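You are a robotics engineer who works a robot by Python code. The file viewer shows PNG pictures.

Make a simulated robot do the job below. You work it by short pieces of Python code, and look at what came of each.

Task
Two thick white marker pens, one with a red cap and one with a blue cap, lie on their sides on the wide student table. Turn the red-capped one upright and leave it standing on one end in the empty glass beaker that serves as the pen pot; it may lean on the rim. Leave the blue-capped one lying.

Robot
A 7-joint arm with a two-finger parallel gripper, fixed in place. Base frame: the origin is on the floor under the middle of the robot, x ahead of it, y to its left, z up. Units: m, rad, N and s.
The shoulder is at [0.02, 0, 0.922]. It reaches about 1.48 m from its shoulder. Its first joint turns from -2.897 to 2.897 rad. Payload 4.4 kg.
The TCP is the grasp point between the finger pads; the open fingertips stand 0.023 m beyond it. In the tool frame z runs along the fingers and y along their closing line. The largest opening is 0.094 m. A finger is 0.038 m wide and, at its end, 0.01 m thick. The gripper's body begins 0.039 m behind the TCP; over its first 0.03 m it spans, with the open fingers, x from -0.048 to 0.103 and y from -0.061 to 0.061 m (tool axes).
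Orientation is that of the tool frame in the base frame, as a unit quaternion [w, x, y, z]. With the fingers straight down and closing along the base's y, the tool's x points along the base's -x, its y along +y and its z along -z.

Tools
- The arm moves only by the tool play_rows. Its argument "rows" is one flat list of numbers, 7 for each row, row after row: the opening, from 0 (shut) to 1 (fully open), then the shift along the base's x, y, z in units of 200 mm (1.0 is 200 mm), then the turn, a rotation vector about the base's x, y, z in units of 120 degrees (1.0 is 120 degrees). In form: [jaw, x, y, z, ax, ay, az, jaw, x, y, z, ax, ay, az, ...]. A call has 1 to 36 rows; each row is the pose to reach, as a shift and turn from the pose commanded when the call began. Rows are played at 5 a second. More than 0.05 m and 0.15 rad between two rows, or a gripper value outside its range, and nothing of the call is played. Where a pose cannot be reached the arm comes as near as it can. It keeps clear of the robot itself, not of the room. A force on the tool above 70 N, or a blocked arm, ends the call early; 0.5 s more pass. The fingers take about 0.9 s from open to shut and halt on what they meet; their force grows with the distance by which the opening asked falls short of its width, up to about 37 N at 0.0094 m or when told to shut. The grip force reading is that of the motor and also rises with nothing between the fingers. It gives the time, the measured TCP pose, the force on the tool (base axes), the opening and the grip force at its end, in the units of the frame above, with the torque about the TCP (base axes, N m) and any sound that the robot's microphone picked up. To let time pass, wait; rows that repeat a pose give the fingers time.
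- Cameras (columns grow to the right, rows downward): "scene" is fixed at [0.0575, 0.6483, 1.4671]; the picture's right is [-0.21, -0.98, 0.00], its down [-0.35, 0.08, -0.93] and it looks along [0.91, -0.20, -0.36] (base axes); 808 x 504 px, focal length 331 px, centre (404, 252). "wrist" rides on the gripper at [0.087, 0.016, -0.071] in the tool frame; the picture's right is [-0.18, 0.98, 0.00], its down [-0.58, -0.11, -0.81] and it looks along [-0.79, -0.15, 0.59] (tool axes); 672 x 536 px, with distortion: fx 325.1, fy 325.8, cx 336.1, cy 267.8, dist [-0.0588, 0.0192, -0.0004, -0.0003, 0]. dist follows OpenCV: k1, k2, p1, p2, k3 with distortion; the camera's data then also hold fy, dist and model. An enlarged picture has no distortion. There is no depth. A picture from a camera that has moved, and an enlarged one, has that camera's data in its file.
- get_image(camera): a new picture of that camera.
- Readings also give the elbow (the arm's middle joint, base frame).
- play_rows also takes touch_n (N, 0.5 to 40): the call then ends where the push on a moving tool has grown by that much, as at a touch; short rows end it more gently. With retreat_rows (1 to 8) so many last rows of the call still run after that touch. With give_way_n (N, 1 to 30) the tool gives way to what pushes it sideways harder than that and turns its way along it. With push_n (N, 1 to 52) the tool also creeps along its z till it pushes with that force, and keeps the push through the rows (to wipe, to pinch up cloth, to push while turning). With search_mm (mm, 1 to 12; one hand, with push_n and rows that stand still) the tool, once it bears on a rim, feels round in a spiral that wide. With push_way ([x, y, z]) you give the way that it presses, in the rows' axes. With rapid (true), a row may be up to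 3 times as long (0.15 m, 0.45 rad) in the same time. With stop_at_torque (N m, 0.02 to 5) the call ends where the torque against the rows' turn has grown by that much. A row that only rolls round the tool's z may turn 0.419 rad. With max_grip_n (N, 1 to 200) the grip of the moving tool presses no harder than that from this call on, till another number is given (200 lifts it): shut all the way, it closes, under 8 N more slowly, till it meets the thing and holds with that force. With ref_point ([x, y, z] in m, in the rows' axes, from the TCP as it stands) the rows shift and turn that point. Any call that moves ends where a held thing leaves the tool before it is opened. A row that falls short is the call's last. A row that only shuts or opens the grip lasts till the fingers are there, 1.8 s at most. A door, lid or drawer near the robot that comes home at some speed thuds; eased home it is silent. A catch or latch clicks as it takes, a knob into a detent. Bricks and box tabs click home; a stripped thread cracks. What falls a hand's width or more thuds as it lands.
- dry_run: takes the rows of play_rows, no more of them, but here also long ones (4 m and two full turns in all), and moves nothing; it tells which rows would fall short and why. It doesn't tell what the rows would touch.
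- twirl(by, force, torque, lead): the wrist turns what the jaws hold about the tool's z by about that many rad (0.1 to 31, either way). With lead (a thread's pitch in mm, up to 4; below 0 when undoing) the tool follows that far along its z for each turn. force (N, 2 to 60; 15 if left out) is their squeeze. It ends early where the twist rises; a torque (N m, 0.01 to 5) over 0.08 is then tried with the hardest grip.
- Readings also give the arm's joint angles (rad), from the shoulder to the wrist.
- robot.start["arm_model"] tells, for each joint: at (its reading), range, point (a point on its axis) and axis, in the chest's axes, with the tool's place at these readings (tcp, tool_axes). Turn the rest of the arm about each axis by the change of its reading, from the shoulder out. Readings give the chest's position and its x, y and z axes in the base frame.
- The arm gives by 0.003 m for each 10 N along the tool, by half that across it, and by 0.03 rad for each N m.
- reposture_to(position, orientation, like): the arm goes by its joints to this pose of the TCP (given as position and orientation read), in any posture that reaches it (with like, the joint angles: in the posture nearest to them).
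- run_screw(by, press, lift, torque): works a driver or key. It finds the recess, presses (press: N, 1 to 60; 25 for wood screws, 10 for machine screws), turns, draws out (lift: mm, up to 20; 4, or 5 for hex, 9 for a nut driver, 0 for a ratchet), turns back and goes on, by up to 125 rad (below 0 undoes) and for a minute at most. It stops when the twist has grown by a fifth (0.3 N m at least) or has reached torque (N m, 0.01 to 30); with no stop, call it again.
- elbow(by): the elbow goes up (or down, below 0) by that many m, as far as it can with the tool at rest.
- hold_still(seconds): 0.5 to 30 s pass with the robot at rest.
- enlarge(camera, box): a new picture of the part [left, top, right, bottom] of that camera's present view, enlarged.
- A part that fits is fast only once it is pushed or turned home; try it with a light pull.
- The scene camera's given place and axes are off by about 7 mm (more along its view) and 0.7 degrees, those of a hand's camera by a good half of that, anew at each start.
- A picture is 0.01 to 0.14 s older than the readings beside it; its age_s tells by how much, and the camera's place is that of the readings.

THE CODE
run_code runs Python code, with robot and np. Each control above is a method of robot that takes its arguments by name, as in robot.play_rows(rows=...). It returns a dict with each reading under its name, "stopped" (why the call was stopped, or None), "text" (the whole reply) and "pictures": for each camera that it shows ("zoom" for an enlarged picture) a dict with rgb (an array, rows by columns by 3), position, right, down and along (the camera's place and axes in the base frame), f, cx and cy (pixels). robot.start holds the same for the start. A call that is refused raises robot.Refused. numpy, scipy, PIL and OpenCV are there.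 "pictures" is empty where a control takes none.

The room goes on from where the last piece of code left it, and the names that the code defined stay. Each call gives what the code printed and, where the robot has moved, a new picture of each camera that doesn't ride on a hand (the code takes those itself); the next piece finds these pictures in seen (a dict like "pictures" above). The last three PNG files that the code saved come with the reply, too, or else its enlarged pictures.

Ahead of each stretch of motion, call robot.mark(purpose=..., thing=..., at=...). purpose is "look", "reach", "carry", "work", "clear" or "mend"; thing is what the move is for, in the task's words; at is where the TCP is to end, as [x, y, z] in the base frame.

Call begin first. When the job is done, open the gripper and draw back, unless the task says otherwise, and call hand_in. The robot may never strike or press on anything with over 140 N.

Request:
begin()

```text
The code runs in /workdir/runs/start0.
time_s: 0.0
position: [0.3383, 0.8188, 1.2169]
orientation: [0.0, 0.0, 1.0, 0.0]
ft_force: [0.7, 0.2, -0.1]
wrist_torque: [-0.01, 0.01, 0.01]
opening: 0.094
finger_force: 0.1
joint angles: [-1.199, 0.244, 0.197, 1.435, 0.0, 1.265, 1.199]
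elbow: [0.1183, 0.2516, 1.5347]
chest position: [0.0003, -0.0003, 0.922]
chest axes: [[1.0, 0.0, 0.0], [0.0, 1.0, 0.0], [0.0, 0.0, 1.0]]
at 0 s; pictures: scene
```

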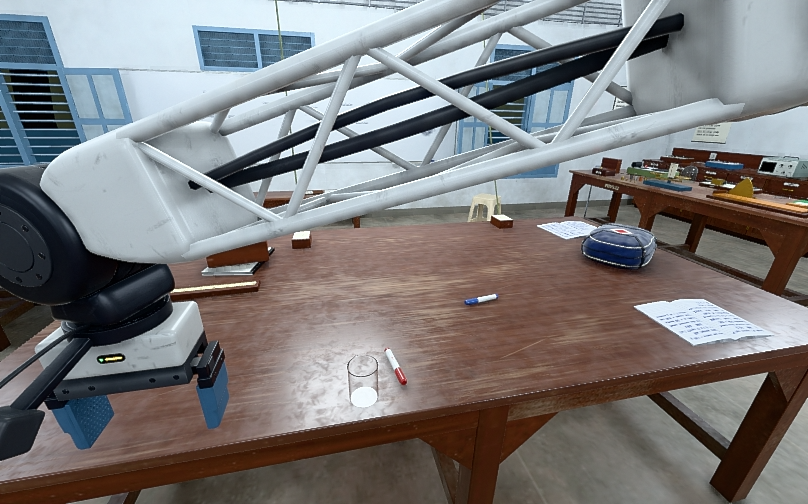

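```python
import os
from PIL import Image
print(robot.start.keys())
print(robot.start['arm_model'])
print({k:v for k,v in robot.start['pictures']['scene'].items() if k!='rgb'})
z=robot.enlarge(camera='scene',box=[320,330,440,420])
print(z['text']); print({k:v for k,v in z['pictures']['zoom'].items() if k!='rgb'})
Z0=z['pictures']['zoom']
Image.fromarray(Z0['rgb']).save('z0.png')
w=robot.get_image(camera='wrist')
W0=w['pictures']['wrist']
print({k:v for k,v in W0.items() if k!='rgb'})
Image.fromarray(W0['rgb']).save('w0.png')
```

```text
dict_keys(['stopped', 'text', 'time_s', 'position', 'orientation', 'ft_force', 'wrist_torque', 'opening', 'finger_force', 'joint angles', 'elbow', 'chest position', 'chest axes', 'pictures', 'arm_model'])
{'at': [-1.19974, 0.24365, 0.19757, 1.43536, 0.0, 1.26501, 1.19991], 'range': [[-2.86234, 2.86234], [-1.46608, 2.05949], [-0.45379, 1.65806], [0.03491, 2.56563], [-2.86234, 2.86234], [-2.00713, 2.00713], [-3.00197, 3.00197]], 'point': [[0.02, 0.0, -0.2219], [0.02, 0.0, 0.0], [0.0496, 0.076, 0.328], [0.1179, 0.2518, 0.6127], [0.1923, 0.443, 0.5993], [0.339, 0.8201, 0.4716], [0.339, 0.8201, 0.4016]], 'axis': [[0.0, 0.0, -1.0], [-0.932, 0.3625, 0.0], [-0.932, 0.3625, 0.0], [-0.932, 0.3625, 0.0], [0.3457, 0.8888, -0.301], [-0.932, 0.3625, -0.0001], [0.0001, 0.0, -1.0]], 'slides': [False, False, False, False, False, False, False], 'tcp': [0.339, 0.8201, 0.2946], 'tool_axes': [[-1.0, 0.0001, -0.0001], [0.0001, 1.0, 0.0], [0.0001, 0.0, -1.0]]}
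{'position': array([0.0575, 0.6483, 1.4671]), 'right': array([-0.2144, -0.9768,  0.    ]), 'down': array([-0.3547,  0.0778, -0.9317]), 'along': array([ 0.9101, -0.1997, -0.3631]), 'f': 331.3, 'cx': 404.0, 'cy': 252.0, 'age_s': 0.021}
5.60 times; it has an f, cx and cy of its own
{'position': array([0.0575, 0.6483, 1.4671]), 'right': array([-0.2144, -0.9768,  0.    ]), 'down': array([-0.3547,  0.0778, -0.9317]), 'along': array([ 0.9101, -0.1997, -0.3631]), 'f': 1855.1, 'cx': 538.4, 'cy': -436.8, 'age_s': 0.021}
{'position': array([0.2515, 0.8355, 1.2878]), 'right': array([ 1.842e-01,  9.829e-01, -3.000e-04]), 'down': array([ 0.5806, -0.1086,  0.8068]), 'along': array([ 0.793 , -0.1487, -0.5908]), 'f': 325.1, 'cx': 336.1, 'cy': 267.8, 'fy': 325.8, 'dist': array([-0.0588,  0.0192, -0.0004, -0.0003,  0.    ]), 'model': 'radial', 'age_s': 0.031}
at 0 s; pictures: z0.png, w0.png
```

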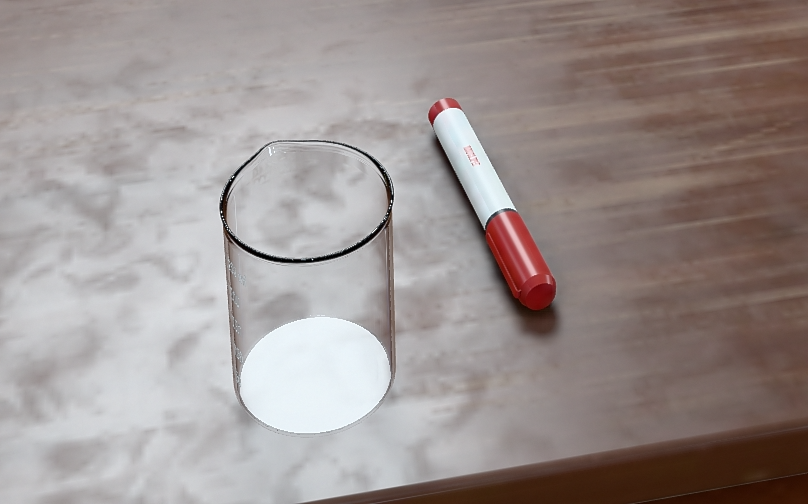

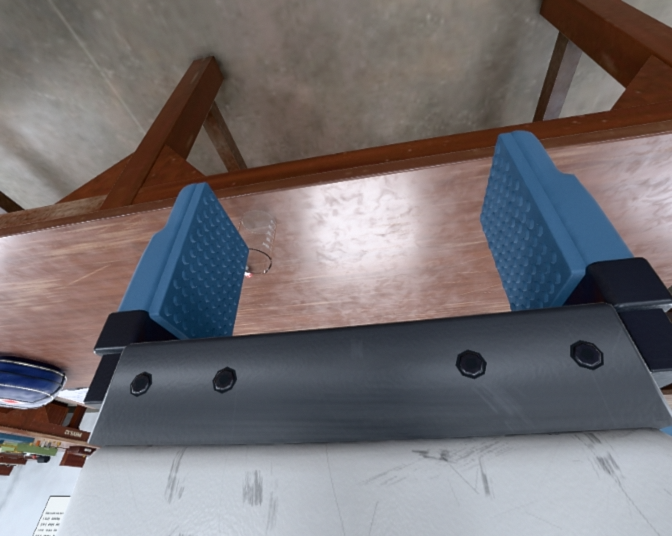

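```python
z=robot.enlarge(camera='wrist',box=[205,195,310,290])
ZW0=z['pictures']['zoom'];print({k:v for k,v in ZW0.items() if k!='rgb'},ZW0['rgb'].shape)
Image.fromarray(ZW0['rgb']).save('zw0.png')
z=robot.enlarge(camera='scene',box=[140,200,540,450])
Z1=z['pictures']['zoom'];print({k:v for k,v in Z1.items() if k!='rgb'})
Image.fromarray(Z1['rgb']).save('z1.png')
```

```text
{'position': array([0.2515, 0.8355, 1.2878]), 'right': array([ 1.842e-01,  9.829e-01, -3.000e-04]), 'down': array([ 0.5806, -0.1086,  0.8068]), 'along': array([ 0.793 , -0.1487, -0.5908]), 'f': 1823.5, 'cx': 780.9, 'cy': 411.8, 'age_s': 0.031} (538, 672, 3)
{'position': array([0.0575, 0.6483, 1.4671]), 'right': array([-0.2144, -0.9768,  0.    ]), 'down': array([-0.3547,  0.0778, -0.9317]), 'along': array([ 0.9101, -0.1997, -0.3631]), 'f': 667.8, 'cx': 533.0, 'cy': 104.8, 'age_s': 0.021}
at 0 s; pictures: zw0.png, z1.png
```

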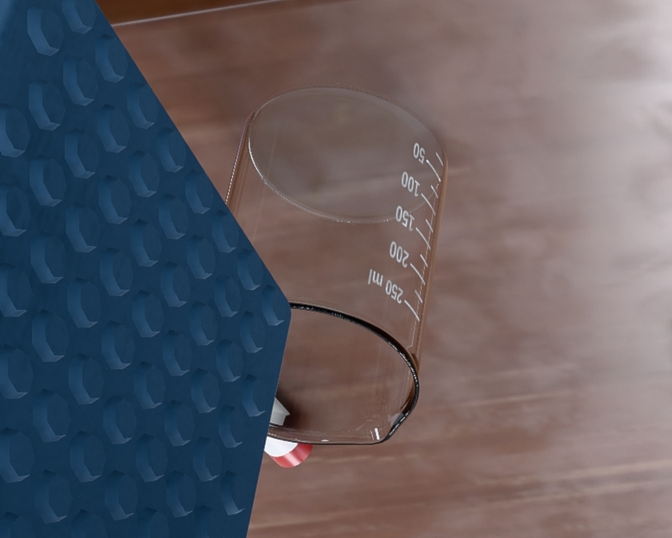

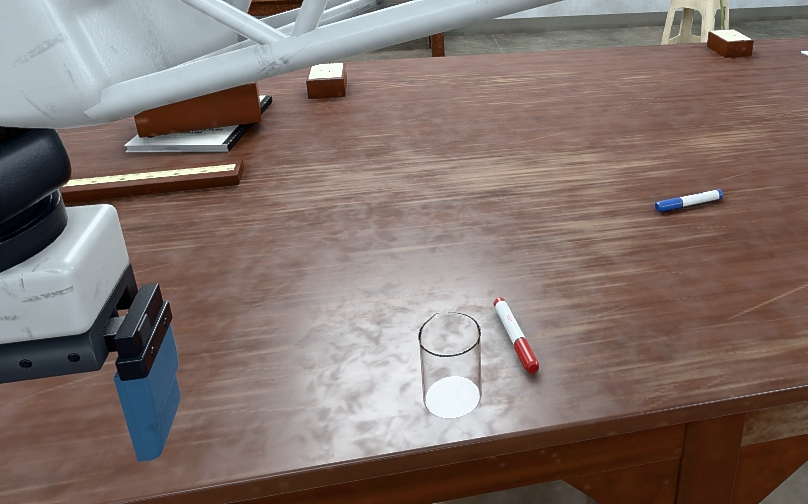

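```python
import cv2
from scipy.spatial.transform import Rotation as Rot
def ray(c,u,v):
    if 'dist' in c and c.get('dist') is not None:
        K=np.array([[c['f'],0,c['cx']],[0,c.get('fy',c['f']),c['cy']],[0,0,1]])
        x,y=cv2.undistortPoints(np.array([[[u,v]]],float),K,np.array(c['dist'],float))[0,0]
    else:
        x=(u-c['cx'])/c['f'];y=(v-c['cy'])/c['f']
    d=np.array(c['along'])+x*np.array(c['right'])+y*np.array(c['down'])
    return np.array(c['position']),d/np.linalg.norm(d)
def tri(*rs):
    A=np.zeros((3,3));b=np.zeros(3)
    for p,d in rs:
        M=np.eye(3)-np.outer(d,d);A+=M;b+=M@p
    X=np.linalg.solve(A,b)
    return X,[np.linalg.norm(np.cross(X-p,d)) for p,d in rs]
def onz(r,z):
    p,d=r;return p+d*(z-p[2])/d[2]
def proj(c,X):
    X=np.atleast_2d(X)-c['position']
    x=X@c['right']/(X@c['along']);y=X@c['down']/(X@c['along'])
    if c.get('dist') is not None:
        k1,k2,p1,p2,k3=c['dist'];r2=x*x+y*y;s=1+k1*r2+k2*r2*r2
        x,y=x*s+2*p1*x*y+p2*(r2+2*x*x),y*s+p1*(r2+2*y*y)+2*p2*x*y
    return np.stack([c['cx']+c['f']*x,c['cy']+c.get('fy',c['f'])*y],1)
np.set_printoptions(precision=4,suppress=True)
print('base',tri(ray(Z0,315,375),ray(ZW0,347,154)))
print('spout',tri(ray(Z0,269,143),ray(ZW0,382,441)))
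print('tail',tri(ray(Z0,443,108),ray(ZW0,293,452)))
for z in (0.76,0.8,0.85,0.88):
    print(z,onz(ray(Z0,315,375),z),onz(ray(Z0,443,110),z+.01),onz(ray(Z0,539,294),z+.01), np.linalg.norm(onz(ray(Z0,234,380),z)-onz(ray(Z0,396,370),z)))
```

```text
base (array([0.6613, 0.6115, 0.863 ]), [np.float64(0.005663847654855165), np.float64(0.005663847654855243)])
spout (array([0.7006, 0.6219, 0.9538]), [np.float64(0.00519466912976091), np.float64(0.005194669129760993)])
tail (array([0.8135, 0.5302, 0.87  ]), [np.float64(0.006235646819827224), np.float64(0.006235646819827287)])
0.76 [0.7737 0.6042 0.76  ] [0.9501 0.51   0.77  ] [0.7929 0.4866 0.77  ] 0.07965187498931159
0.8 [0.7332 0.6067 0.8   ] [0.8989 0.5179 0.81  ] [0.7507 0.4959 0.81  ] 0.07514604130302611
0.85 [0.6825 0.6099 0.85  ] [0.8349 0.5278 0.86  ] [0.698  0.5075 0.86  ] 0.06951374919516921
0.88 [0.6521 0.6117 0.88  ] [0.7965 0.5338 0.89  ] [0.6663 0.5144 0.89  ] 0.0661343739304552
at 0 s; pictures: none, as the robot has not moved
```

```python
def Rq(q): return Rot.from_quat([q[1],q[2],q[3],q[0]])
P0=np.array(robot.start['position']);R0=Rq(robot.start['orientation'])
def toolpt(c,P,R,u,v,y):
    p,d=ray(c,u,v);p=R.inv().apply(p-P);d=R.inv().apply(d)
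    return p+d*(y-p[1])/d[1]
for uv in [(499,134),(481,220),(511,309),(572,275),(563,302)]: print(uv,toolpt(W0,P0,R0,*uv,0.047))
for uv in [(205,184),(248,250),(233,335),(151,312)]: print(uv,toolpt(W0,P0,R0,*uv,-0.047))
z=robot.enlarge(camera='scene',box=[0,280,260,470]);Image.fromarray(z['pictures']['zoom']['rgb']).save('a.png')
z=robot.enlarge(camera='wrist',box=[440,110,672,330]);Image.fromarray(z['pictures']['zoom']['rgb']).save('b.png')
for uv in [(0,478),(404,411),(808,343)]: print(onz(ray(robot.start['pictures']['scene'],*uv),0.855))
def Rtool(yaw,pitch):
    # pitch: lean of the fingers from straight down toward the horizontal direction 'yaw'
    return Rot.from_euler('z',yaw,degrees=True)*Rot.from_euler('y',-pitch,degrees=True)*R0
def row(j,P,R,Pc,Rc): return [j,*((np.array(P)-Pc)/0.2),*((R*Rc.inv()).as_rotvec()/np.radians(120))]
rows=[]
for P,R in [((0.56,0.66,1.12),Rtool(0,-10)),((0.85,0.53,0.98),Rtool(8,-25)),((0.81,0.525,0.885),Rtool(8,-25)),((0.81,0.525,1.02),Rtool(8,-25)),((0.675,0.61,1.1),Rtool(42,65)),((0.675,0.61,0.975),Rtool(42,65))]:
    rows+=row(1,P,R,P0,R0)
d=robot.dry_run(rows=rows);print(d)
```

```text
(499, 134) [ 0.0381  0.047  -0.0006]
(481, 220) [ 0.0099  0.047  -0.0017]
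(511, 309) [ 0.0086  0.047  -0.0316]
(572, 275) [ 0.0377  0.047  -0.0411]
(563, 302) [ 0.0318  0.047  -0.0428]
(205, 184) [ 0.0176 -0.047   0.0269]
(248, 250) [-0.0236 -0.047   0.0277]
(233, 335) [-0.0254 -0.047  -0.0154]
(151, 312) [ 0.0202 -0.047  -0.0293]
[0.6273 1.2885 0.855 ]
[0.6164 0.5256 0.855 ]
[ 0.6026 -0.7059  0.855 ]
{'stopped': None, 'text': 'would fall short: row 6 (row 6: joint 3 at its end (1 is at the shoulder); short by 0.05 m and 0.0 rad; another posture of the arm reaches the last pose)', 'would fall short': 'row 6 (row 6: joint 3 at its end (1 is at the shoulder); short by 0.05 m and 0.0 rad; another posture of the arm reaches the last pose)', 'pictures': {}}
at 0 s; pictures: scene, a.png, b.png
```

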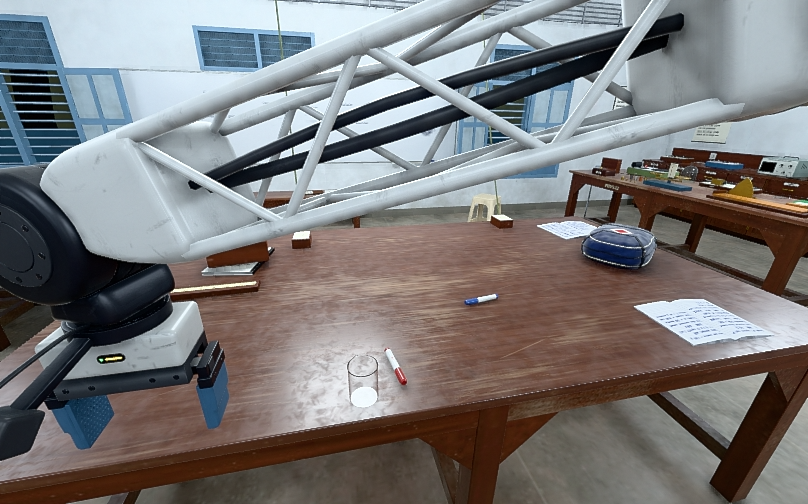

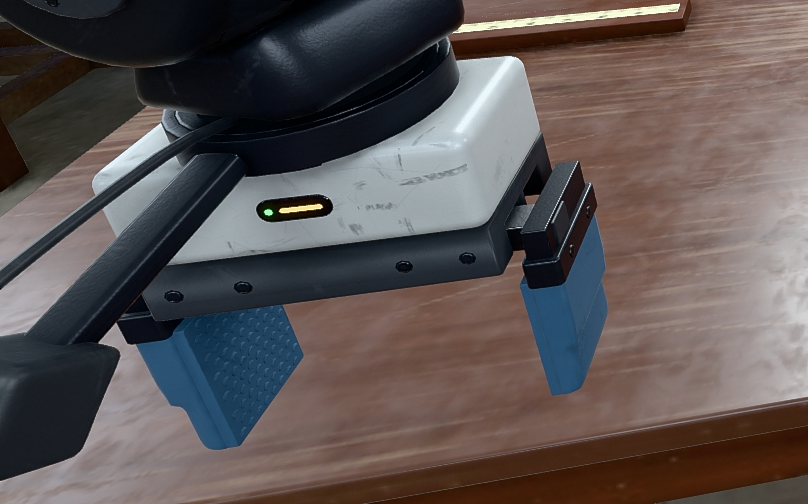

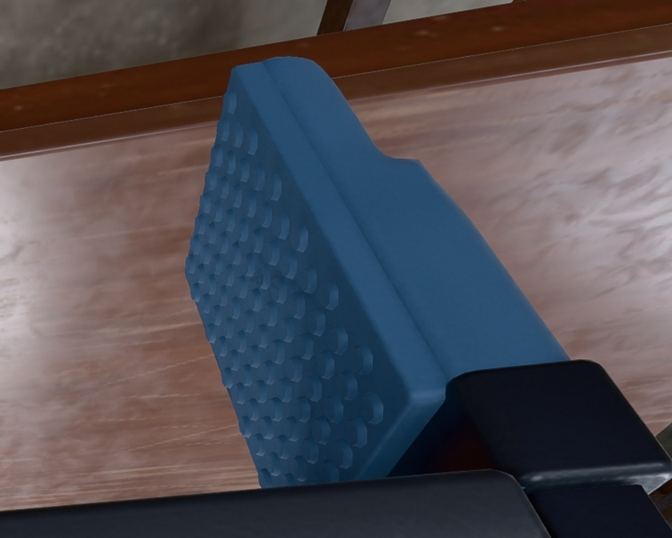

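```python
cam_p=R0.inv().apply(W0['position']-P0);cam_ax={k:R0.inv().apply(W0[k]) for k in('right','down','along')}
def wcam(P,R):
    c={k:W0[k] for k in('f','fy','cx','cy','dist')};c['position']=np.array(P)+R.apply(cam_p)
    for k in cam_ax:c[k]=R.apply(cam_ax[k])
    return c
pts=np.array([[0.675,0.61,0.855],[0.675,0.61,0.95],[0.69,0.51,0.865],[0.83,0.53,0.865]])
for P,y,p in [((0.58,0.66,1.14),4,-12),((0.62,0.64,1.12),5,-15),((0.66,0.61,1.10),6,-18),((0.70,0.59,1.09),7,-21),((0.84,0.53,0.96),8,-25)]:
    print(P,proj(wcam(P,Rtool(y,p)),pts).round().tolist())
for yaw in (-20,8,75,90,110):
    rows=[]
    L=[((0.62,0.64,1.12),Rtool(5,-15)),((0.84,0.53,0.96),Rtool(8,-25)),((0.81,0.525,0.885),Rtool(8,-25)),((0.81,0.525,0.98),Rtool(8,-25))]
    for s in np.linspace(0.1,1,10):
        L.append((np.array((0.81,0.525,0.98))*(1-s)+s*np.array((0.675,0.61,1.1)),Rtool(8+(yaw-8)*s,-25+90*s)))
    L+=[((0.675,0.61,z),Rtool(yaw,65)) for z in (1.06,1.02,0.975)]
    for P,R in L: rows+=row(1,P,R,P0,R0)
    print(yaw,robot.dry_run(rows=rows)['text'])
```

```text
(0.58, 0.66, 1.14) [[313.0, 167.0], [304.0, 209.0], [236.0, 189.0], [277.0, 270.0]]
(0.62, 0.64, 1.12) [[325.0, 152.0], [317.0, 190.0], [239.0, 175.0], [280.0, 269.0]]
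(0.66, 0.61, 1.1) [[351.0, 130.0], [348.0, 160.0], [254.0, 154.0], [293.0, 265.0]]
(0.7, 0.59, 1.09) [[373.0, 100.0], [377.0, 115.0], [266.0, 124.0], [303.0, 252.0]]
(0.84, 0.53, 0.96) [[568.0, -293.0], [7344.0, -13985.0], [293.0, -192.0], [347.0, 166.0]]
-20 every row is in reach
8 every row is in reach
75 every row is in reach
90 every row is in reach
110 every row is in reach
at 0 s; pictures: scene
```

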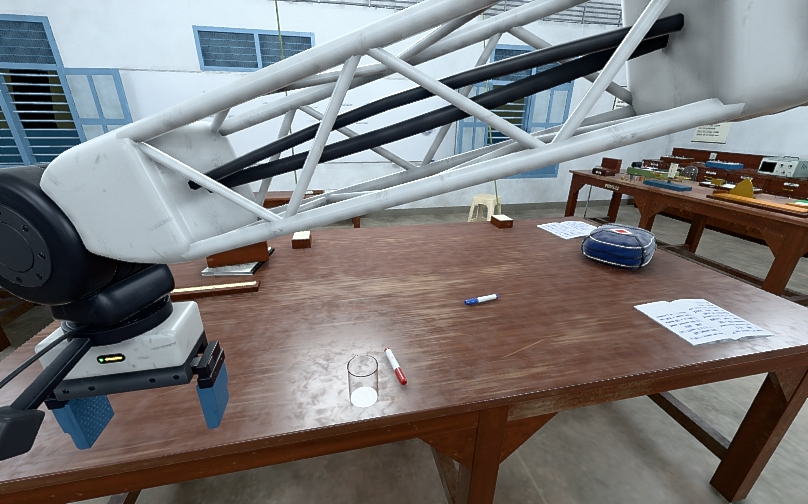

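```python
from scipy.spatial.transform import Slerp
cmd={'P':P0.copy(),'R':R0,'j':1.0}
def ease(n):
    t=np.arange(1,n+1)/n;return 0.3*t+0.7*(3*t*t-2*t**3)
def play(L,dry=False,**kw):
    rows=[]
    for j,P,R in L: rows+=row(j,P,R,cmd['P'],cmd['R'])
    rows=[float(x) for x in rows]
    if dry: return robot.dry_run(rows=rows)['text']
    r=robot.play_rows(rows=rows,**kw)
    if r['stopped']: cmd.update(P=np.array(r['position']),R=Rq(r['orientation']),j=L[-1][0])
    else: cmd.update(P=np.array(L[-1][1],float),R=L[-1][2],j=L[-1][0])
    print(r['text']);return r
def line(P,R,j,n):
    sl=Slerp([0,1],Rot.concatenate([cmd['R'],R]))
    return [(cmd['j']+(j-cmd['j'])*s,cmd['P']+(np.array(P)-cmd['P'])*s,sl(min(s,1))) for s in ease(n)]
def save(c,n): Image.fromarray(c['rgb']).save(n)
def wrist(): return robot.get_image(camera='wrist')['pictures']['wrist']
def zoom(c,b): return robot.enlarge(camera=c,box=[int(x) for x in b])['pictures']['zoom']
robot.mark(purpose='reach',thing='red-capped marker pen',at=[0.815,0.525,0.885])
r1=play(line((0.66,0.61,1.10),Rtool(6,-18),1.0,13))
W1=wrist();save(W1,'w1.png')
ZB1=zoom('wrist',[280,85,420,205]);save(ZB1,'zb1.png')
ZP1=zoom('wrist',[180,130,370,285]);save(ZP1,'zp1.png')
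```

```text
time_s: 3.1
position: [0.6618, 0.6108, 1.0993]
orientation: [-0.156, -0.05, 0.987, -0.008]
ft_force: [-0.3, 0.3, -0.2]
wrist_torque: [0.02, -0.02, 0.0]
opening: 0.094
finger_force: 0.0
joint angles: [-0.726, 0.346, 0.251, 1.417, 0.182, 1.386, 0.567]
elbow: [0.2796, 0.2283, 1.4934]
joints allow a turn about the tool's z of: [2.443, -3.491]
chest position: [0.0003, -0.0003, 0.922]
chest axes: [[1.0, -0.0001, 0.0], [0.0001, 1.0, 0.0], [0.0, 0.0, 1.0]]
at 3 s; pictures: scene, w1.png, zb1.png, zp1.png
```

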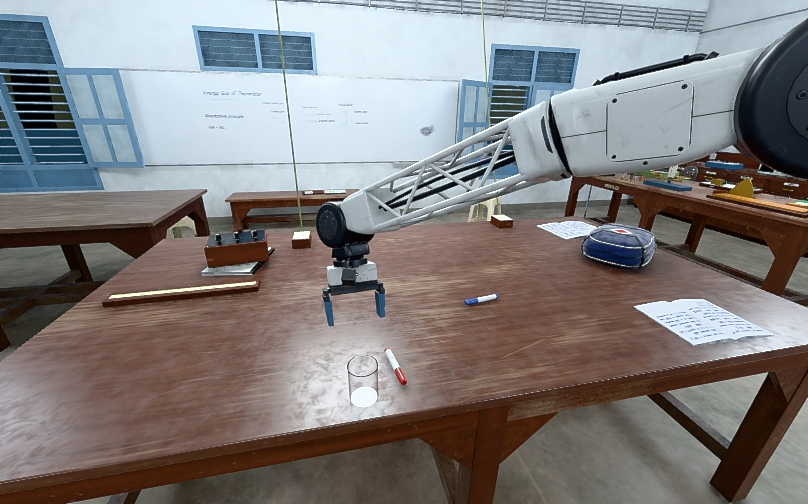

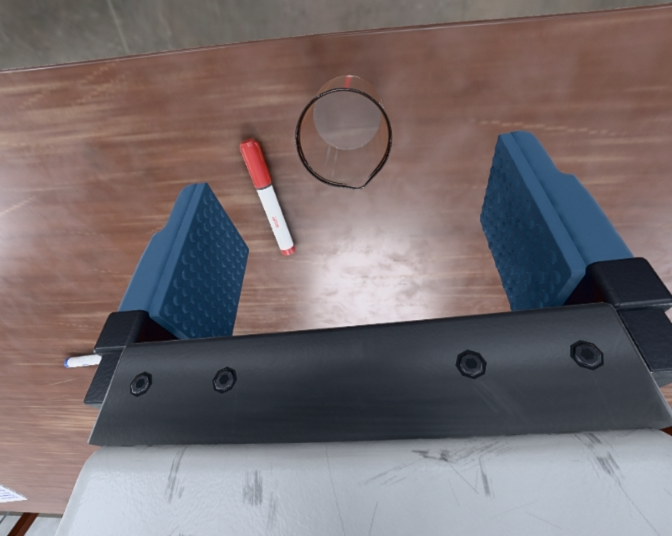

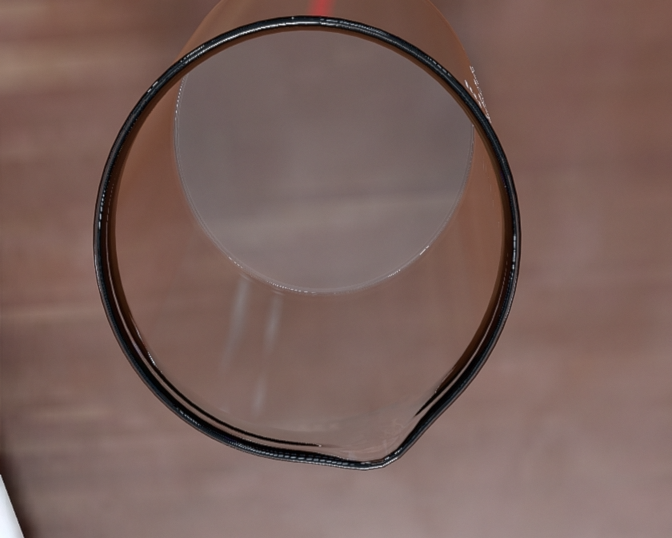

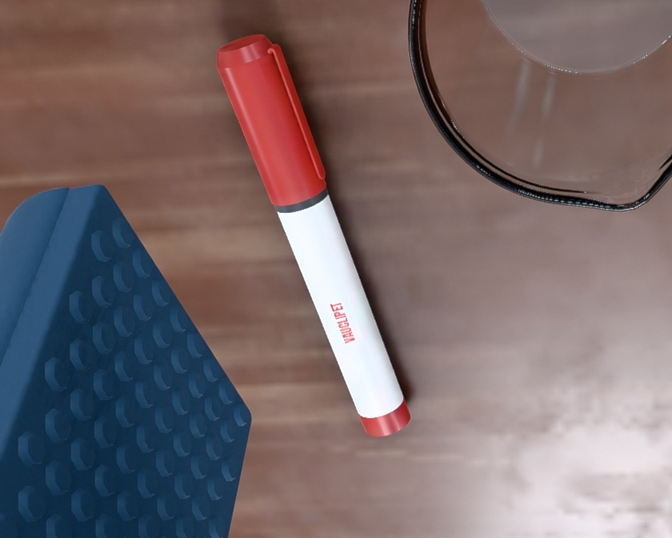

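```python
ZA=zoom('scene',[0,280,260,470])
ZG1=zoom('scene',[300,250,420,334]);save(ZG1,'zg1.png')
ZL=zoom('wrist',[90,170,330,420]);save(ZL,'zl.png')
ZR=zoom('wrist',[420,120,660,390]);save(ZR,'zr.png')
print(W1['position'],W1['right'],W1['down'],W1['along'])
```

```text
[0.5976 0.6206 1.1957] [ 0.0733  0.9956 -0.0583] [ 0.8079 -0.0249  0.5889] [ 0.5848 -0.0902 -0.8061]
at 3 s; pictures: zg1.png, zl.png, zr.png
```

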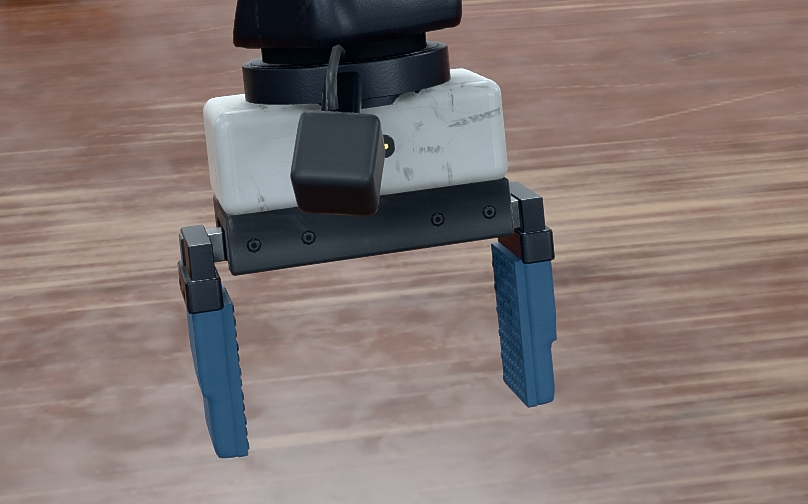

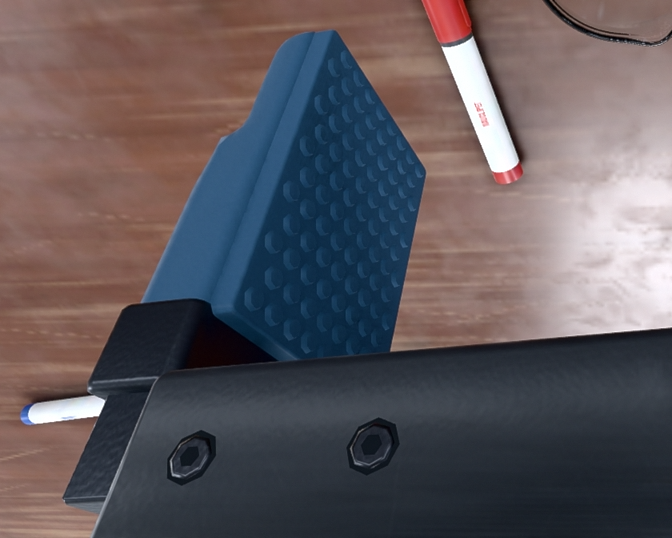

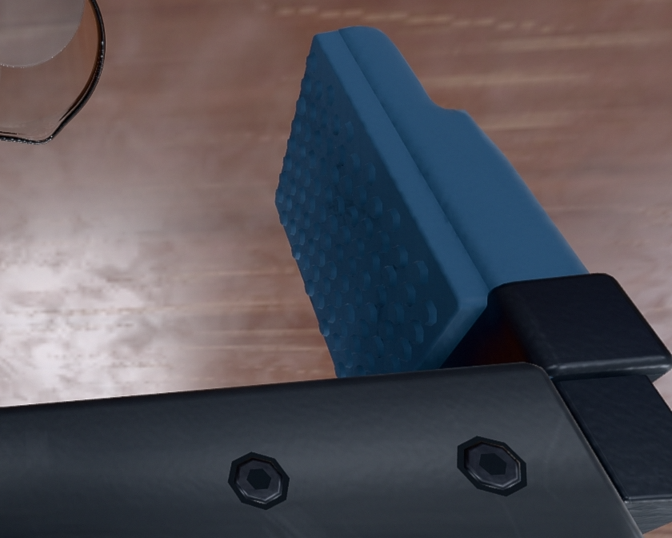

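```python
from scipy.optimize import least_squares
Mt=np.stack([cam_ax[k] for k in('right','down','along')],1)
def toolpose(c):
    M=np.stack([c[k] for k in('right','down','along')],1)
    R=Rot.from_matrix(M@np.linalg.inv(Mt));return c['position']-R.apply(cam_p),R
def corr(c,x):
    c=dict(c)
    if np.allclose(c['position'],Z0['position']):
        dR=Rot.from_rotvec(x[3:6]);c['position']=c['position']+x[:3]
    else:
        P,R=toolpose(c);dR=Rot.from_rotvec(R.apply(x[9:12]));c['position']=c['position']+R.apply(x[6:9])
    for k in('right','down','along'):c[k]=dR.apply(c[k])
    return c
T0=toolpose(W0);T1=toolpose(W1);print(T1[0])
names=dict(sx=0.025,sz=-0.046,sy1=0.02,sy2=0.037,fx=0.016,fy=0.048,fz=0.023,bx=0.675,by=0.61,zt=0.855,h=0.095,rr=0.036,rb=0.033,cx=0.69,cy=0.51,tx=0.83,ty=0.53,spx=0.71,spy=0.62,spz=0.95)
x0=np.r_[np.zeros(12),list(names.values())]
rim={'Z0':(Z0,[(222,205),(231,237),(260,255),(300,261),(340,254),(375,232),(392,196),(380,167),(350,147),(232,178)]),
 'ZW0':(ZW0,[(295,305),(330,311),(370,327),(400,350),(416,378),(300,441),(275,436)]),
 'ZB1':(ZB1,[(310,21),(230,36),(160,85),(115,160),(99,245),(120,330),(170,402),(240,448),(400,43),(470,105),(508,185),(514,260),(490,340)])}
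base={'Z0':(Z0,[(240,383),(320,317),(391,370),(310,433),(262,338),(370,332),(365,413)]),
 'ZW0':(ZW0,[(249,137),(325,87),(365,221),(285,197),(400,104)]),
 'ZB1':(ZB1,[(175,135),(195,215),(250,275),(320,293),(400,271),(450,215),(473,140)])}
extra=[]
def circ(c,uvs,ctr,r):
    out=[]
    for uv in uvs:
        X=onz(ray(c,*uv),ctr[2]);out.append((np.linalg.norm(X-ctr)-r)/np.linalg.norm(X-c['position']))
    return np.array(out)/0.002
def res(x):
    p=dict(zip(names,x[12:]));out=[x[:3]/0.006,x[3:6]/0.01,x[6:9]/0.004,x[9:12]/0.006,[(p['fz']-0.023)/0.001,(p['fy']-0.048)/0.001]]
    def ob(c,X,uv,s=0.002): out.append((proj(corr(c,x),X)[0]-uv)/c['f']/s)
    def tp(T,v): return T[0]+T[1].apply(v)
    S=[[p['sx'],y,p['sz']] for y in(p['sy2'],p['sy1'],-p['sy1'],-p['sy2'])]
    for s,uv in zip(S,[(174,297),(243,287.5),(404,266.5),(467,258.5)]):ob(ZA,tp(T0,s),uv)
    for s,uv in zip(S,[(254,245),(308.5,237),(437,219),(489,212)]):ob(ZG1,tp(T1,s),uv,0.001)
    for s,c,uv in zip(S,[ZR,ZR,ZL,ZL],[(492,465),(259,480),(372,446),(191,457)]):ob(c,tp(T1,s),uv)
    fx,fy,fz=p['fx'],p['fy'],p['fz']
    ob(ZR,tp(T1,[fx,fy,fz]),(316,35),.004);ob(ZR,tp(T1,[-fx,fy,fz]),(277,203),.004)
    ob(ZL,tp(T1,[fx,-fy,fz]),(335,30),.004);ob(ZL,tp(T1,[-fx,-fy,fz]),(426,172),.004)
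    ob(ZG1,tp(T1,[fx,fy,fz]),(246,456));ob(ZG1,tp(T1,[fx,-fy,fz]),(527,407));ob(ZG1,tp(T1,[-fx,-fy,fz]),(504,382))
    ob(ZA,tp(T0,[fx,fy,fz]),(240,446),.003);ob(ZA,tp(T0,[-fx,fy,fz]),(304,356),.003)
    for c,uvs in rim.values():out.append(circ(corr(c,x),uvs,np.array([p['bx'],p['by'],p['zt']+p['h']]),p['rr'])/1.5)
    for c,uvs in base.values():out.append(circ(corr(c,x),uvs,np.array([p['bx'],p['by'],p['zt']+0.002]),p['rb'])/1.5)
    sp=[p['spx'],p['spy'],p['spz']]
    ob(Z0,sp,(270,142));ob(ZW0,sp,(381,442));ob(ZB1,sp,(385,465),.004)
    C=[p['cx'],p['cy'],p['zt']+0.0105];T=[p['tx'],p['ty'],p['zt']+0.0095]
    ob(Z0,C,(540,295));ob(ZP1,C,(243,48),.004);ob(Z0,T,(443,111));ob(ZP1,T,(386,420),.004);ob(ZW0,T,(293,451),.003)
    for c,uv in extra: ob(c,T,uv,.005)
    return np.concatenate([np.ravel(o) for o in out])
sol=least_squares(res,x0,x_scale=0.01);X=sol.x
sd=np.sqrt(np.diag(np.linalg.inv(sol.jac.T@sol.jac)))
print(X[:12],np.sqrt(np.mean(sol.fun**2)),np.abs(sol.fun).max())
for k,v,s in zip(names,X[12:],sd[12:]):print(k,round(v,4),round(s,4))
p=dict(zip(names,X[12:]))
c=corr(ZP1,X)
for a,b in [((279,216),(330,198)),((358,414),(403,397)),((245,143),(298,122))]:
    A=onz(ray(c,*a),p['zt']+.01);print('dia',np.linalg.norm(ray(c,*a)[1]-ray(c,*b)[1])*np.linalg.norm(A-c['position']),(A+onz(ray(c,*b),p['zt']+.01))/2)
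print(np.hypot(p['tx']-p['cx'],p['ty']-p['cy']),np.degrees(np.arctan2(p['ty']-p['cy'],p['tx']-p['cx'])))
```

```text
[0.6597 0.6101 1.1015]
[-0.0011 -0.0068  0.0011 -0.0072  0.0103  0.0007 -0.005  -0.0069  0.0044
  0.0001 -0.0051  0.0069] 0.3883877838156245 1.7241363502898983
sx 0.0275 0.0008
sz -0.0487 0.0012
sy1 0.0215 0.0002
sy2 0.0392 0.0003
fx 0.0188 0.0003
fy 0.0482 0.0004
fz 0.0227 0.001
bx 0.6668 0.0007
by 0.5996 0.0004
zt 0.852 0.0016
h 0.0944 0.0009
rr 0.0345 0.0002
rb 0.0325 0.0004
cx 0.6833 0.0012
cy 0.4982 0.0012
tx 0.8155 0.0017
ty 0.5185 0.0013
spx 0.7027 0.0016
spy 0.6114 0.0009
spz 0.9483 0.0023
dia 0.01717196096094064 [0.7328 0.506  0.862 ]
dia 0.017155262884154473 [0.8079 0.5175 0.862 ]
dia 0.01742119153859461 [0.7087 0.5009 0.862 ]
0.1337479341802219 8.692902718593805
at 3 s; pictures: none, as the robot has not moved
```

```python
TH=18;YAW=8.7
u=np.array([np.cos(np.radians(YAW)),np.sin(np.radians(YAW)),0])
G=np.array([p['tx'],p['ty'],p['zt']+0.0292])-0.017*u
def bez(ctrl,R,j,n):
    sl=Slerp([0,1],Rot.concatenate([cmd['R'],R]));out=[]
    for s in ease(n):
        q=[cmd['P']]+[np.array(c,float) for c in ctrl]
        while len(q)>1:q=[a+(b-a)*s for a,b in zip(q,q[1:])]
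        out.append((cmd['j']+(j-cmd['j'])*s,q[0],sl(min(s,1))))
    return out
robot.mark(purpose='reach',thing='red-capped marker pen',at=G.tolist())
r2=play(bez([(0.785,0.525,1.04),G+[0,0,0.045]],Rtool(YAW,-TH),0.55,11))
W2=wrist();save(W2,'w2.png');print(toolpose(W2)[0])
ZS2=zoom('scene',[325,300,455,415]);save(ZS2,'zs2.png')
ZP2=zoom('wrist',[230,0,470,290]);save(ZP2,'zp2.png');print(toolpose(ZP2)[0])
print(proj(corr(ZP2,X),[p['tx'],p['ty'],p['zt']+.009]))
```

```text
time_s: 6.0
position: [0.7991, 0.5159, 0.9264]
orientation: [-0.158, -0.075, 0.984, -0.013]
ft_force: [1.2, 0.5, 0.0]
wrist_torque: [0.0, 0.0, 0.0]
opening: 0.0513
finger_force: 0.1
joint angles: [-0.562, 0.506, 0.319, 1.354, 0.129, 1.257, 0.349]
elbow: [0.3967, 0.2359, 1.4095]
joints allow a turn about the tool's z of: [2.618, -3.316]
chest position: [0.0003, -0.0003, 0.922]
chest axes: [[1.0, 0.0, 0.0], [0.0, 1.0, 0.0], [0.0, 0.0, 1.0]]
[0.7988 0.5152 0.9262]
[0.7988 0.5152 0.9262]
[[357.1682 390.7485]]
at 6 s; pictures: scene, w2.png, zs2.png, zp2.png
```

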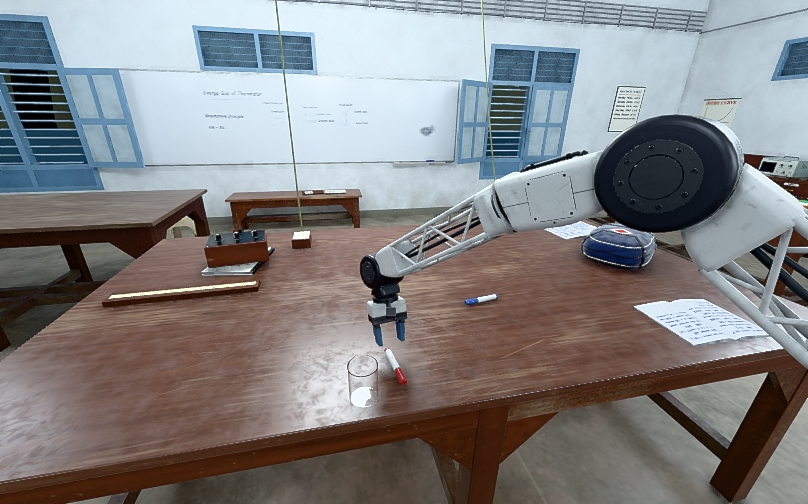

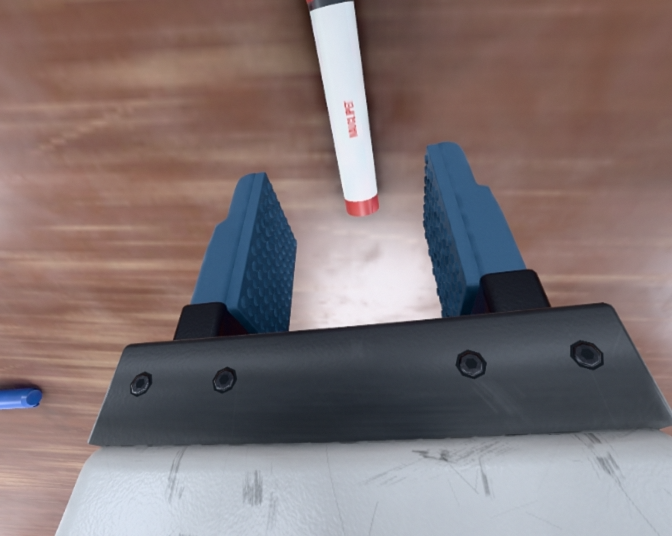

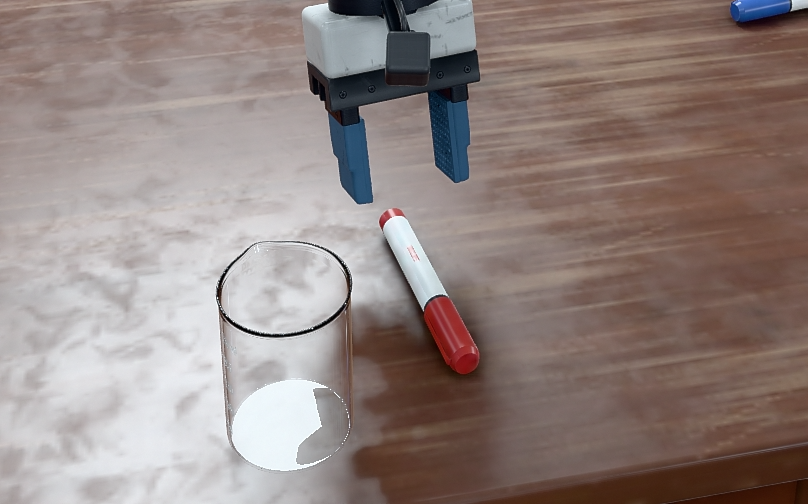

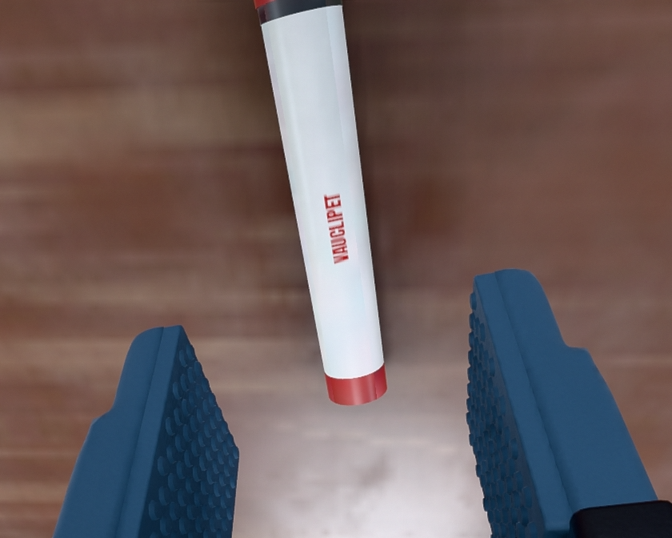

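```python
c1=corr(ZP1,X);c2=corr(ZP2,X)
print(tri(ray(c1,336,303),ray(c2,332,194)),tri(ray(c1,350,342),ray(c2,342,263)))
for a,b,a1,b1 in [((262,25),(342,6),(279,213),(329,195)),((325,375),(384,365),(359,414),(404,399))]:
    an2=np.linalg.norm(ray(c2,*a)[1]-ray(c2,*b)[1]);an1=np.linalg.norm(ray(c1,*a1)[1]-ray(c1,*b1)[1])
    M,e=tri(ray(c2,*np.mean([a,b],0)),ray(c1,*np.mean([a1,b1],0)))
    print(M,e,an2*np.linalg.norm(M-c2['position']),an1*np.linalg.norm(M-c1['position']),onz(ray(c2,*np.mean([a,b],0)),0.861))
print(onz(ray(c2,358,394),0.861))
```

```text
(array([0.7634, 0.5117, 0.869 ]), [np.float64(4.4197232586034675e-06), np.float64(4.419723258732999e-06)]) (array([0.778 , 0.5139, 0.8694]), [np.float64(0.0002202781243497772), np.float64(0.00022027812434981074)])
[0.7319 0.5058 0.8616] [np.float64(0.00020111568190895658), np.float64(0.00020111568190884398)] 0.016544174177293137 0.016708564300985728 [0.7318 0.5055 0.861 ]
[0.8092 0.5175 0.8608] [np.float64(7.21681022830147e-05), np.float64(7.216810228307187e-05)] 0.016732976477084167 0.016819689349515034 [0.8092 0.5176 0.861 ]
[0.8166 0.5187 0.861 ]
at 6 s; pictures: none, as the robot has not moved
```

```python
G=np.array([0.8163,0.5187,0.8813])-0.017*u
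robot.mark(purpose='reach',thing='red-capped marker pen',at=G.tolist())
Rg=Rtool(YAW,-TH)
L=line(G,Rg,0.42,5)+[(0.0,G,Rg)]
r3=play(L,max_grip_n=25)
W3=wrist();save(W3,'w3.png');print(toolpose(W3)[0])
ZS3=zoom('scene',[325,300,455,415]);save(ZS3,'zs3.png')
```

```text
time_s: 8.9
position: [0.8003, 0.5174, 0.8817]
orientation: [-0.159, -0.076, 0.984, -0.013]
ft_force: [-0.1, 0.8, 0.0]
wrist_torque: [-0.01, 0.0, 0.01]
opening: 0.0158
finger_force: 21.5
joint angles: [-0.562, 0.534, 0.34, 1.354, 0.133, 1.21, 0.342]
elbow: [0.4103, 0.2472, 1.3912]
joints allow a turn about the tool's z of: [2.618, -3.316]
chest position: [0.0003, -0.0003, 0.922]
chest axes: [[1.0, 0.0, 0.0], [0.0, 1.0, 0.0], [0.0, 0.0, 1.0]]
[0.8002 0.5161 0.8821]
at 9 s; pictures: scene, w3.png, zs3.png
```

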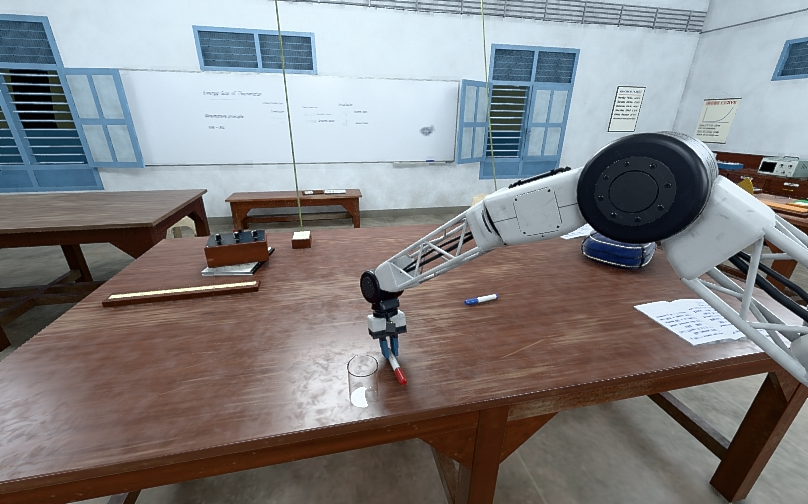

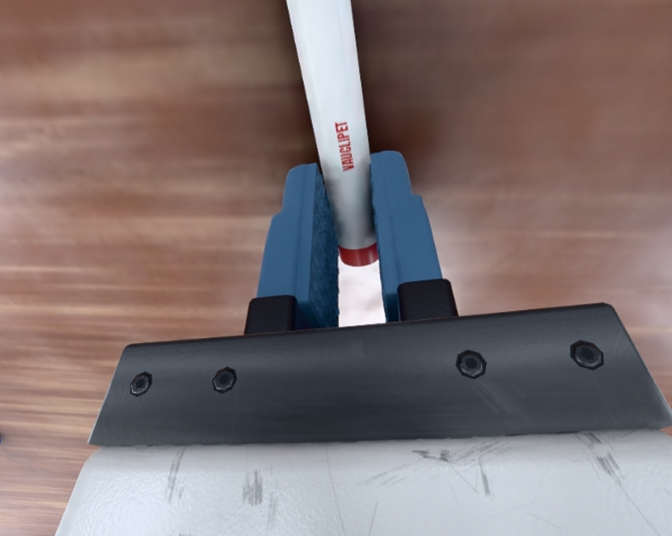

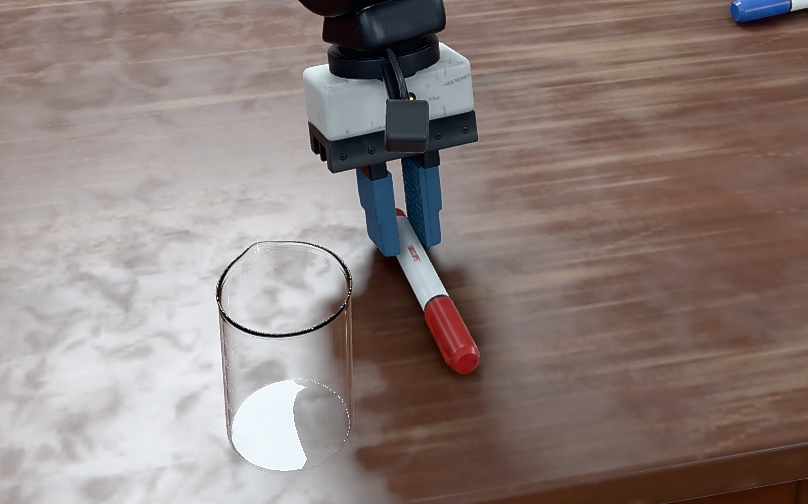

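```python
Pg,Rgm=toolpose(W3)
capT=Rgm.inv().apply(np.array([p['cx'],p['cy'],0.862])-Pg);tailT=Rgm.inv().apply(np.array([0.8163,0.5187,0.861])-Pg)
print(capT,tailT)
capT[1]=tailT[1]=0
B=np.array([p['bx'],p['by'],p['zt']]);RIM=p['zt']+p['h']
am=robot.start['arm_model']
def fk(q):
    P=np.array(am['tcp']);R=Rot.from_matrix(np.array(am['tool_axes']).T)
    for i in range(6,-1,-1):
        a=np.array(am['axis'][i]);r=Rot.from_rotvec(a/np.linalg.norm(a)*(q[i]-am['at'][i]));o=np.array(am['point'][i])
        P=o+r.apply(P-o);R=r*R
    return P+[0,0,0.922],R
def ik(q,P,R):
    def f(x):
        a,b=fk(x);return np.r_[(a-P)*1000,(b*R.inv()).as_rotvec()*300,(x-q)]
    return least_squares(f,q).x
def carry(yaw,n=22):
    Rf=Rtool(yaw,90-TH);Pf=np.array([B[0],B[1],RIM+0.018])-Rf.apply(capT)
    ctrl=[cmd['P'],cmd['P']+[0,0,0.12],cmd['P']+[-0.02,0.01,0.24],Pf+[0,0,0.055],Pf]
    out=[]
    for s in ease(n):
        q=ctrl
        while len(q)>1:q=[a+(b-a)*s for a,b in zip(q,q[1:])]
        sm=lambda t:(lambda t:0.4*t+0.6*(3*t*t-2*t**3))(np.clip(t,0,1))
        out.append((0.0,q[0],Rtool(YAW+(yaw-YAW)*sm((s-0.04)/0.66),-TH+90*sm((s-0.08)/0.92))))
    return out
for yaw in (YAW,75,85):
    L=carry(yaw);q=np.array(r3['joint angles']);print(yaw,play(L,dry=True))
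    for j,P,R in L:
        q2=ik(q,P,R);pen=P+R.apply(np.linspace(capT,tailT,12))
        dr=np.maximum(np.linalg.norm(pen[:,:2]-B[:2],axis=1)-0.038,0);dz=np.maximum(pen[:,2]-RIM,0)
        print(P.round(3),pen[0].round(3),np.hypot(dr,dz).min().round(3),q2[4:].round(2),np.abs(q2-q).max().round(2));q=q2
```

```text
[0.106  0.0002 0.0562] [-0.0221  0.0001  0.015 ]
8.7 every row is in reach
[0.799 0.516 0.89 ] [0.683 0.498 0.869] 0.065 [0.13 1.21 0.35] 0.01
[0.799 0.516 0.902] [0.682 0.498 0.881] 0.064 [0.13 1.23 0.35] 0.01
[0.799 0.517 0.918] [0.682 0.499 0.897] 0.064 [0.13 1.24 0.35] 0.02
[0.797 0.517 0.936] [0.681 0.499 0.912] 0.063 [0.12 1.23 0.36] 0.02
[0.795 0.518 0.957] [0.68  0.501 0.927] 0.062 [0.1  1.21 0.37] 0.03
[0.791 0.52  0.978] [0.679 0.503 0.941] 0.059 [0.08 1.17 0.39] 0.04
[0.786 0.523 1.001] [0.677 0.506 0.954] 0.056 [0.04 1.11 0.42] 0.06
[0.779 0.527 1.023] [0.674 0.511 0.966] 0.054 [-0.    1.03  0.46] 0.08
[0.769 0.532 1.043] [0.672 0.517 0.974] 0.053 [-0.07  0.94  0.51] 0.09
[0.757 0.538 1.062] [0.67  0.525 0.981] 0.051 [-0.16  0.83  0.6 ] 0.1
[0.744 0.545 1.078] [0.668 0.533 0.986] 0.049 [-0.29  0.73  0.71] 0.13
[0.73  0.553 1.091] [0.666 0.543 0.99 ] 0.047 [-0.46  0.64  0.88] 0.17
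[0.714 0.561 1.1  ] [0.665 0.553 0.991] 0.046 [-0.68  0.57  1.09] 0.22
[0.699 0.569 1.106] [0.663 0.563 0.992] 0.046 [-0.93  0.54  1.33] 0.25
[0.685 0.576 1.109] [0.663 0.572 0.991] 0.045 [-1.16  0.54  1.55] 0.23
[0.673 0.582 1.109] [0.662 0.581 0.99 ] 0.043 [-1.36  0.57  1.74] 0.19
[0.663 0.588 1.106] [0.662 0.587 0.986] 0.04 [-1.5   0.61  1.88] 0.15
[0.656 0.592 1.102] [0.662 0.593 0.982] 0.036 [-1.62  0.64  1.98] 0.11
[0.651 0.594 1.097] [0.663 0.596 0.977] 0.031 [-1.7   0.67  2.05] 0.08
[0.648 0.596 1.091] [0.664 0.598 0.972] 0.026 [-1.75  0.7   2.11] 0.06
[0.647 0.596 1.086] [0.666 0.599 0.968] 0.022 [-1.79  0.71  2.14] 0.04
[0.646 0.596 1.083] [0.667 0.6   0.964] 0.018 [-1.81  0.72  2.16] 0.02
75 every row is in reach
[0.799 0.516 0.89 ] [0.683 0.498 0.869] 0.065 [0.13 1.21 0.35] 0.01
[0.799 0.516 0.902] [0.682 0.498 0.881] 0.065 [0.13 1.23 0.35] 0.01
[0.799 0.517 0.918] [0.682 0.495 0.897] 0.068 [0.12 1.25 0.32] 0.02
[0.797 0.517 0.936] [0.683 0.49  0.912] 0.072 [0.1  1.24 0.29] 0.03
[0.795 0.518 0.957] [0.684 0.484 0.927] 0.078 [0.07 1.22 0.25] 0.05
[0.792 0.52  0.978] [0.686 0.477 0.941] 0.083 [0.04 1.18 0.18] 0.06
[0.787 0.522 1.001] [0.689 0.47  0.954] 0.089 [0.01 1.12 0.1 ] 0.09
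[0.78  0.525 1.023] [0.694 0.464 0.966] 0.095 [ 0.    1.03 -0.01] 0.11
[0.771 0.529 1.043] [0.699 0.462 0.974] 0.1 [ 0.02  0.92 -0.15] 0.14
[0.761 0.534 1.062] [0.705 0.465 0.981] 0.102 [ 0.09  0.81 -0.33] 0.18
[0.749 0.54  1.078] [0.708 0.474 0.986] 0.1 [ 0.23  0.7  -0.56] 0.23
[0.736 0.546 1.091] [0.708 0.488 0.99 ] 0.092 [ 0.44  0.63 -0.84] 0.28
[0.722 0.552 1.1  ] [0.705 0.505 0.991] 0.079 [ 0.69  0.59 -1.13] 0.29
[0.709 0.558 1.106] [0.699 0.523 0.992] 0.064 [ 0.94  0.6  -1.39] 0.26
[0.696 0.564 1.109] [0.69  0.542 0.991] 0.051 [ 1.16  0.59 -1.59] 0.22
[0.685 0.569 1.109] [0.682 0.558 0.99 ] 0.044 [ 1.35  0.59 -1.75] 0.19
[0.676 0.573 1.106] [0.676 0.571 0.986] 0.04 [ 1.51  0.61 -1.88] 0.16
[0.67  0.576 1.102] [0.671 0.582 0.982] 0.036 [ 1.63  0.63 -1.98] 0.12
[0.665 0.578 1.097] [0.668 0.59  0.977] 0.031 [ 1.72  0.65 -2.06] 0.09
[0.663 0.579 1.091] [0.667 0.595 0.972] 0.026 [ 1.78  0.67 -2.11] 0.06
[0.662 0.579 1.086] [0.667 0.598 0.968] 0.022 [ 1.82  0.68 -2.15] 0.04
[0.661 0.58  1.083] [0.667 0.6   0.964] 0.018 [ 1.84  0.69 -2.17] 0.02
85 every row is in reach
[0.799 0.516 0.89 ] [0.683 0.498 0.869] 0.065 [0.13 1.21 0.35] 0.01
[0.799 0.516 0.902] [0.683 0.498 0.881] 0.065 [0.13 1.23 0.35] 0.01
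[0.799 0.517 0.918] [0.683 0.494 0.897] 0.068 [0.12 1.25 0.32] 0.02
[0.797 0.517 0.936] [0.683 0.489 0.912] 0.073 [0.1  1.24 0.28] 0.04
[0.795 0.518 0.957] [0.685 0.482 0.927] 0.08 [0.06 1.22 0.23] 0.05
[0.792 0.52  0.978] [0.688 0.473 0.941] 0.086 [0.03 1.18 0.15] 0.08
[0.787 0.522 1.001] [0.692 0.465 0.954] 0.093 [0.01 1.12 0.05] 0.1
[0.78  0.525 1.023] [0.699 0.458 0.966] 0.099 [ 0.    1.03 -0.08] 0.13
[0.772 0.529 1.043] [0.706 0.456 0.974] 0.104 [ 0.04  0.92 -0.25] 0.17
[0.762 0.534 1.062] [0.713 0.459 0.981] 0.107 [ 0.13  0.82 -0.47] 0.22
[0.75  0.54  1.078] [0.718 0.469 0.986] 0.105 [ 0.29  0.74 -0.74] 0.27
[0.737 0.545 1.091] [0.719 0.484 0.99 ] 0.098 [ 0.52  0.7  -1.03] 0.3
[0.724 0.552 1.1  ] [0.715 0.502 0.991] 0.084 [ 0.75  0.7  -1.32] 0.28
[0.711 0.558 1.106] [0.707 0.522 0.992] 0.067 [ 0.96  0.73 -1.54] 0.23
[0.699 0.563 1.109] [0.697 0.54  0.991] 0.053 [ 1.14  0.74 -1.7 ] 0.18
[0.688 0.568 1.109] [0.687 0.557 0.99 ] 0.044 [ 1.3   0.75 -1.83] 0.16
[0.679 0.572 1.106] [0.679 0.571 0.986] 0.04 [ 1.44  0.77 -1.94] 0.13
[0.673 0.575 1.102] [0.673 0.582 0.982] 0.036 [ 1.54  0.8  -2.02] 0.1
[0.669 0.577 1.097] [0.67  0.59  0.977] 0.031 [ 1.62  0.82 -2.09] 0.08
[0.666 0.578 1.091] [0.668 0.595 0.972] 0.026 [ 1.67  0.84 -2.13] 0.05
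[0.665 0.579 1.086] [0.667 0.598 0.968] 0.022 [ 1.71  0.85 -2.16] 0.03
[0.665 0.579 1.083] [0.667 0.6   0.964] 0.018 [ 1.73  0.86 -2.18] 0.02
at 9 s; pictures: scene
```

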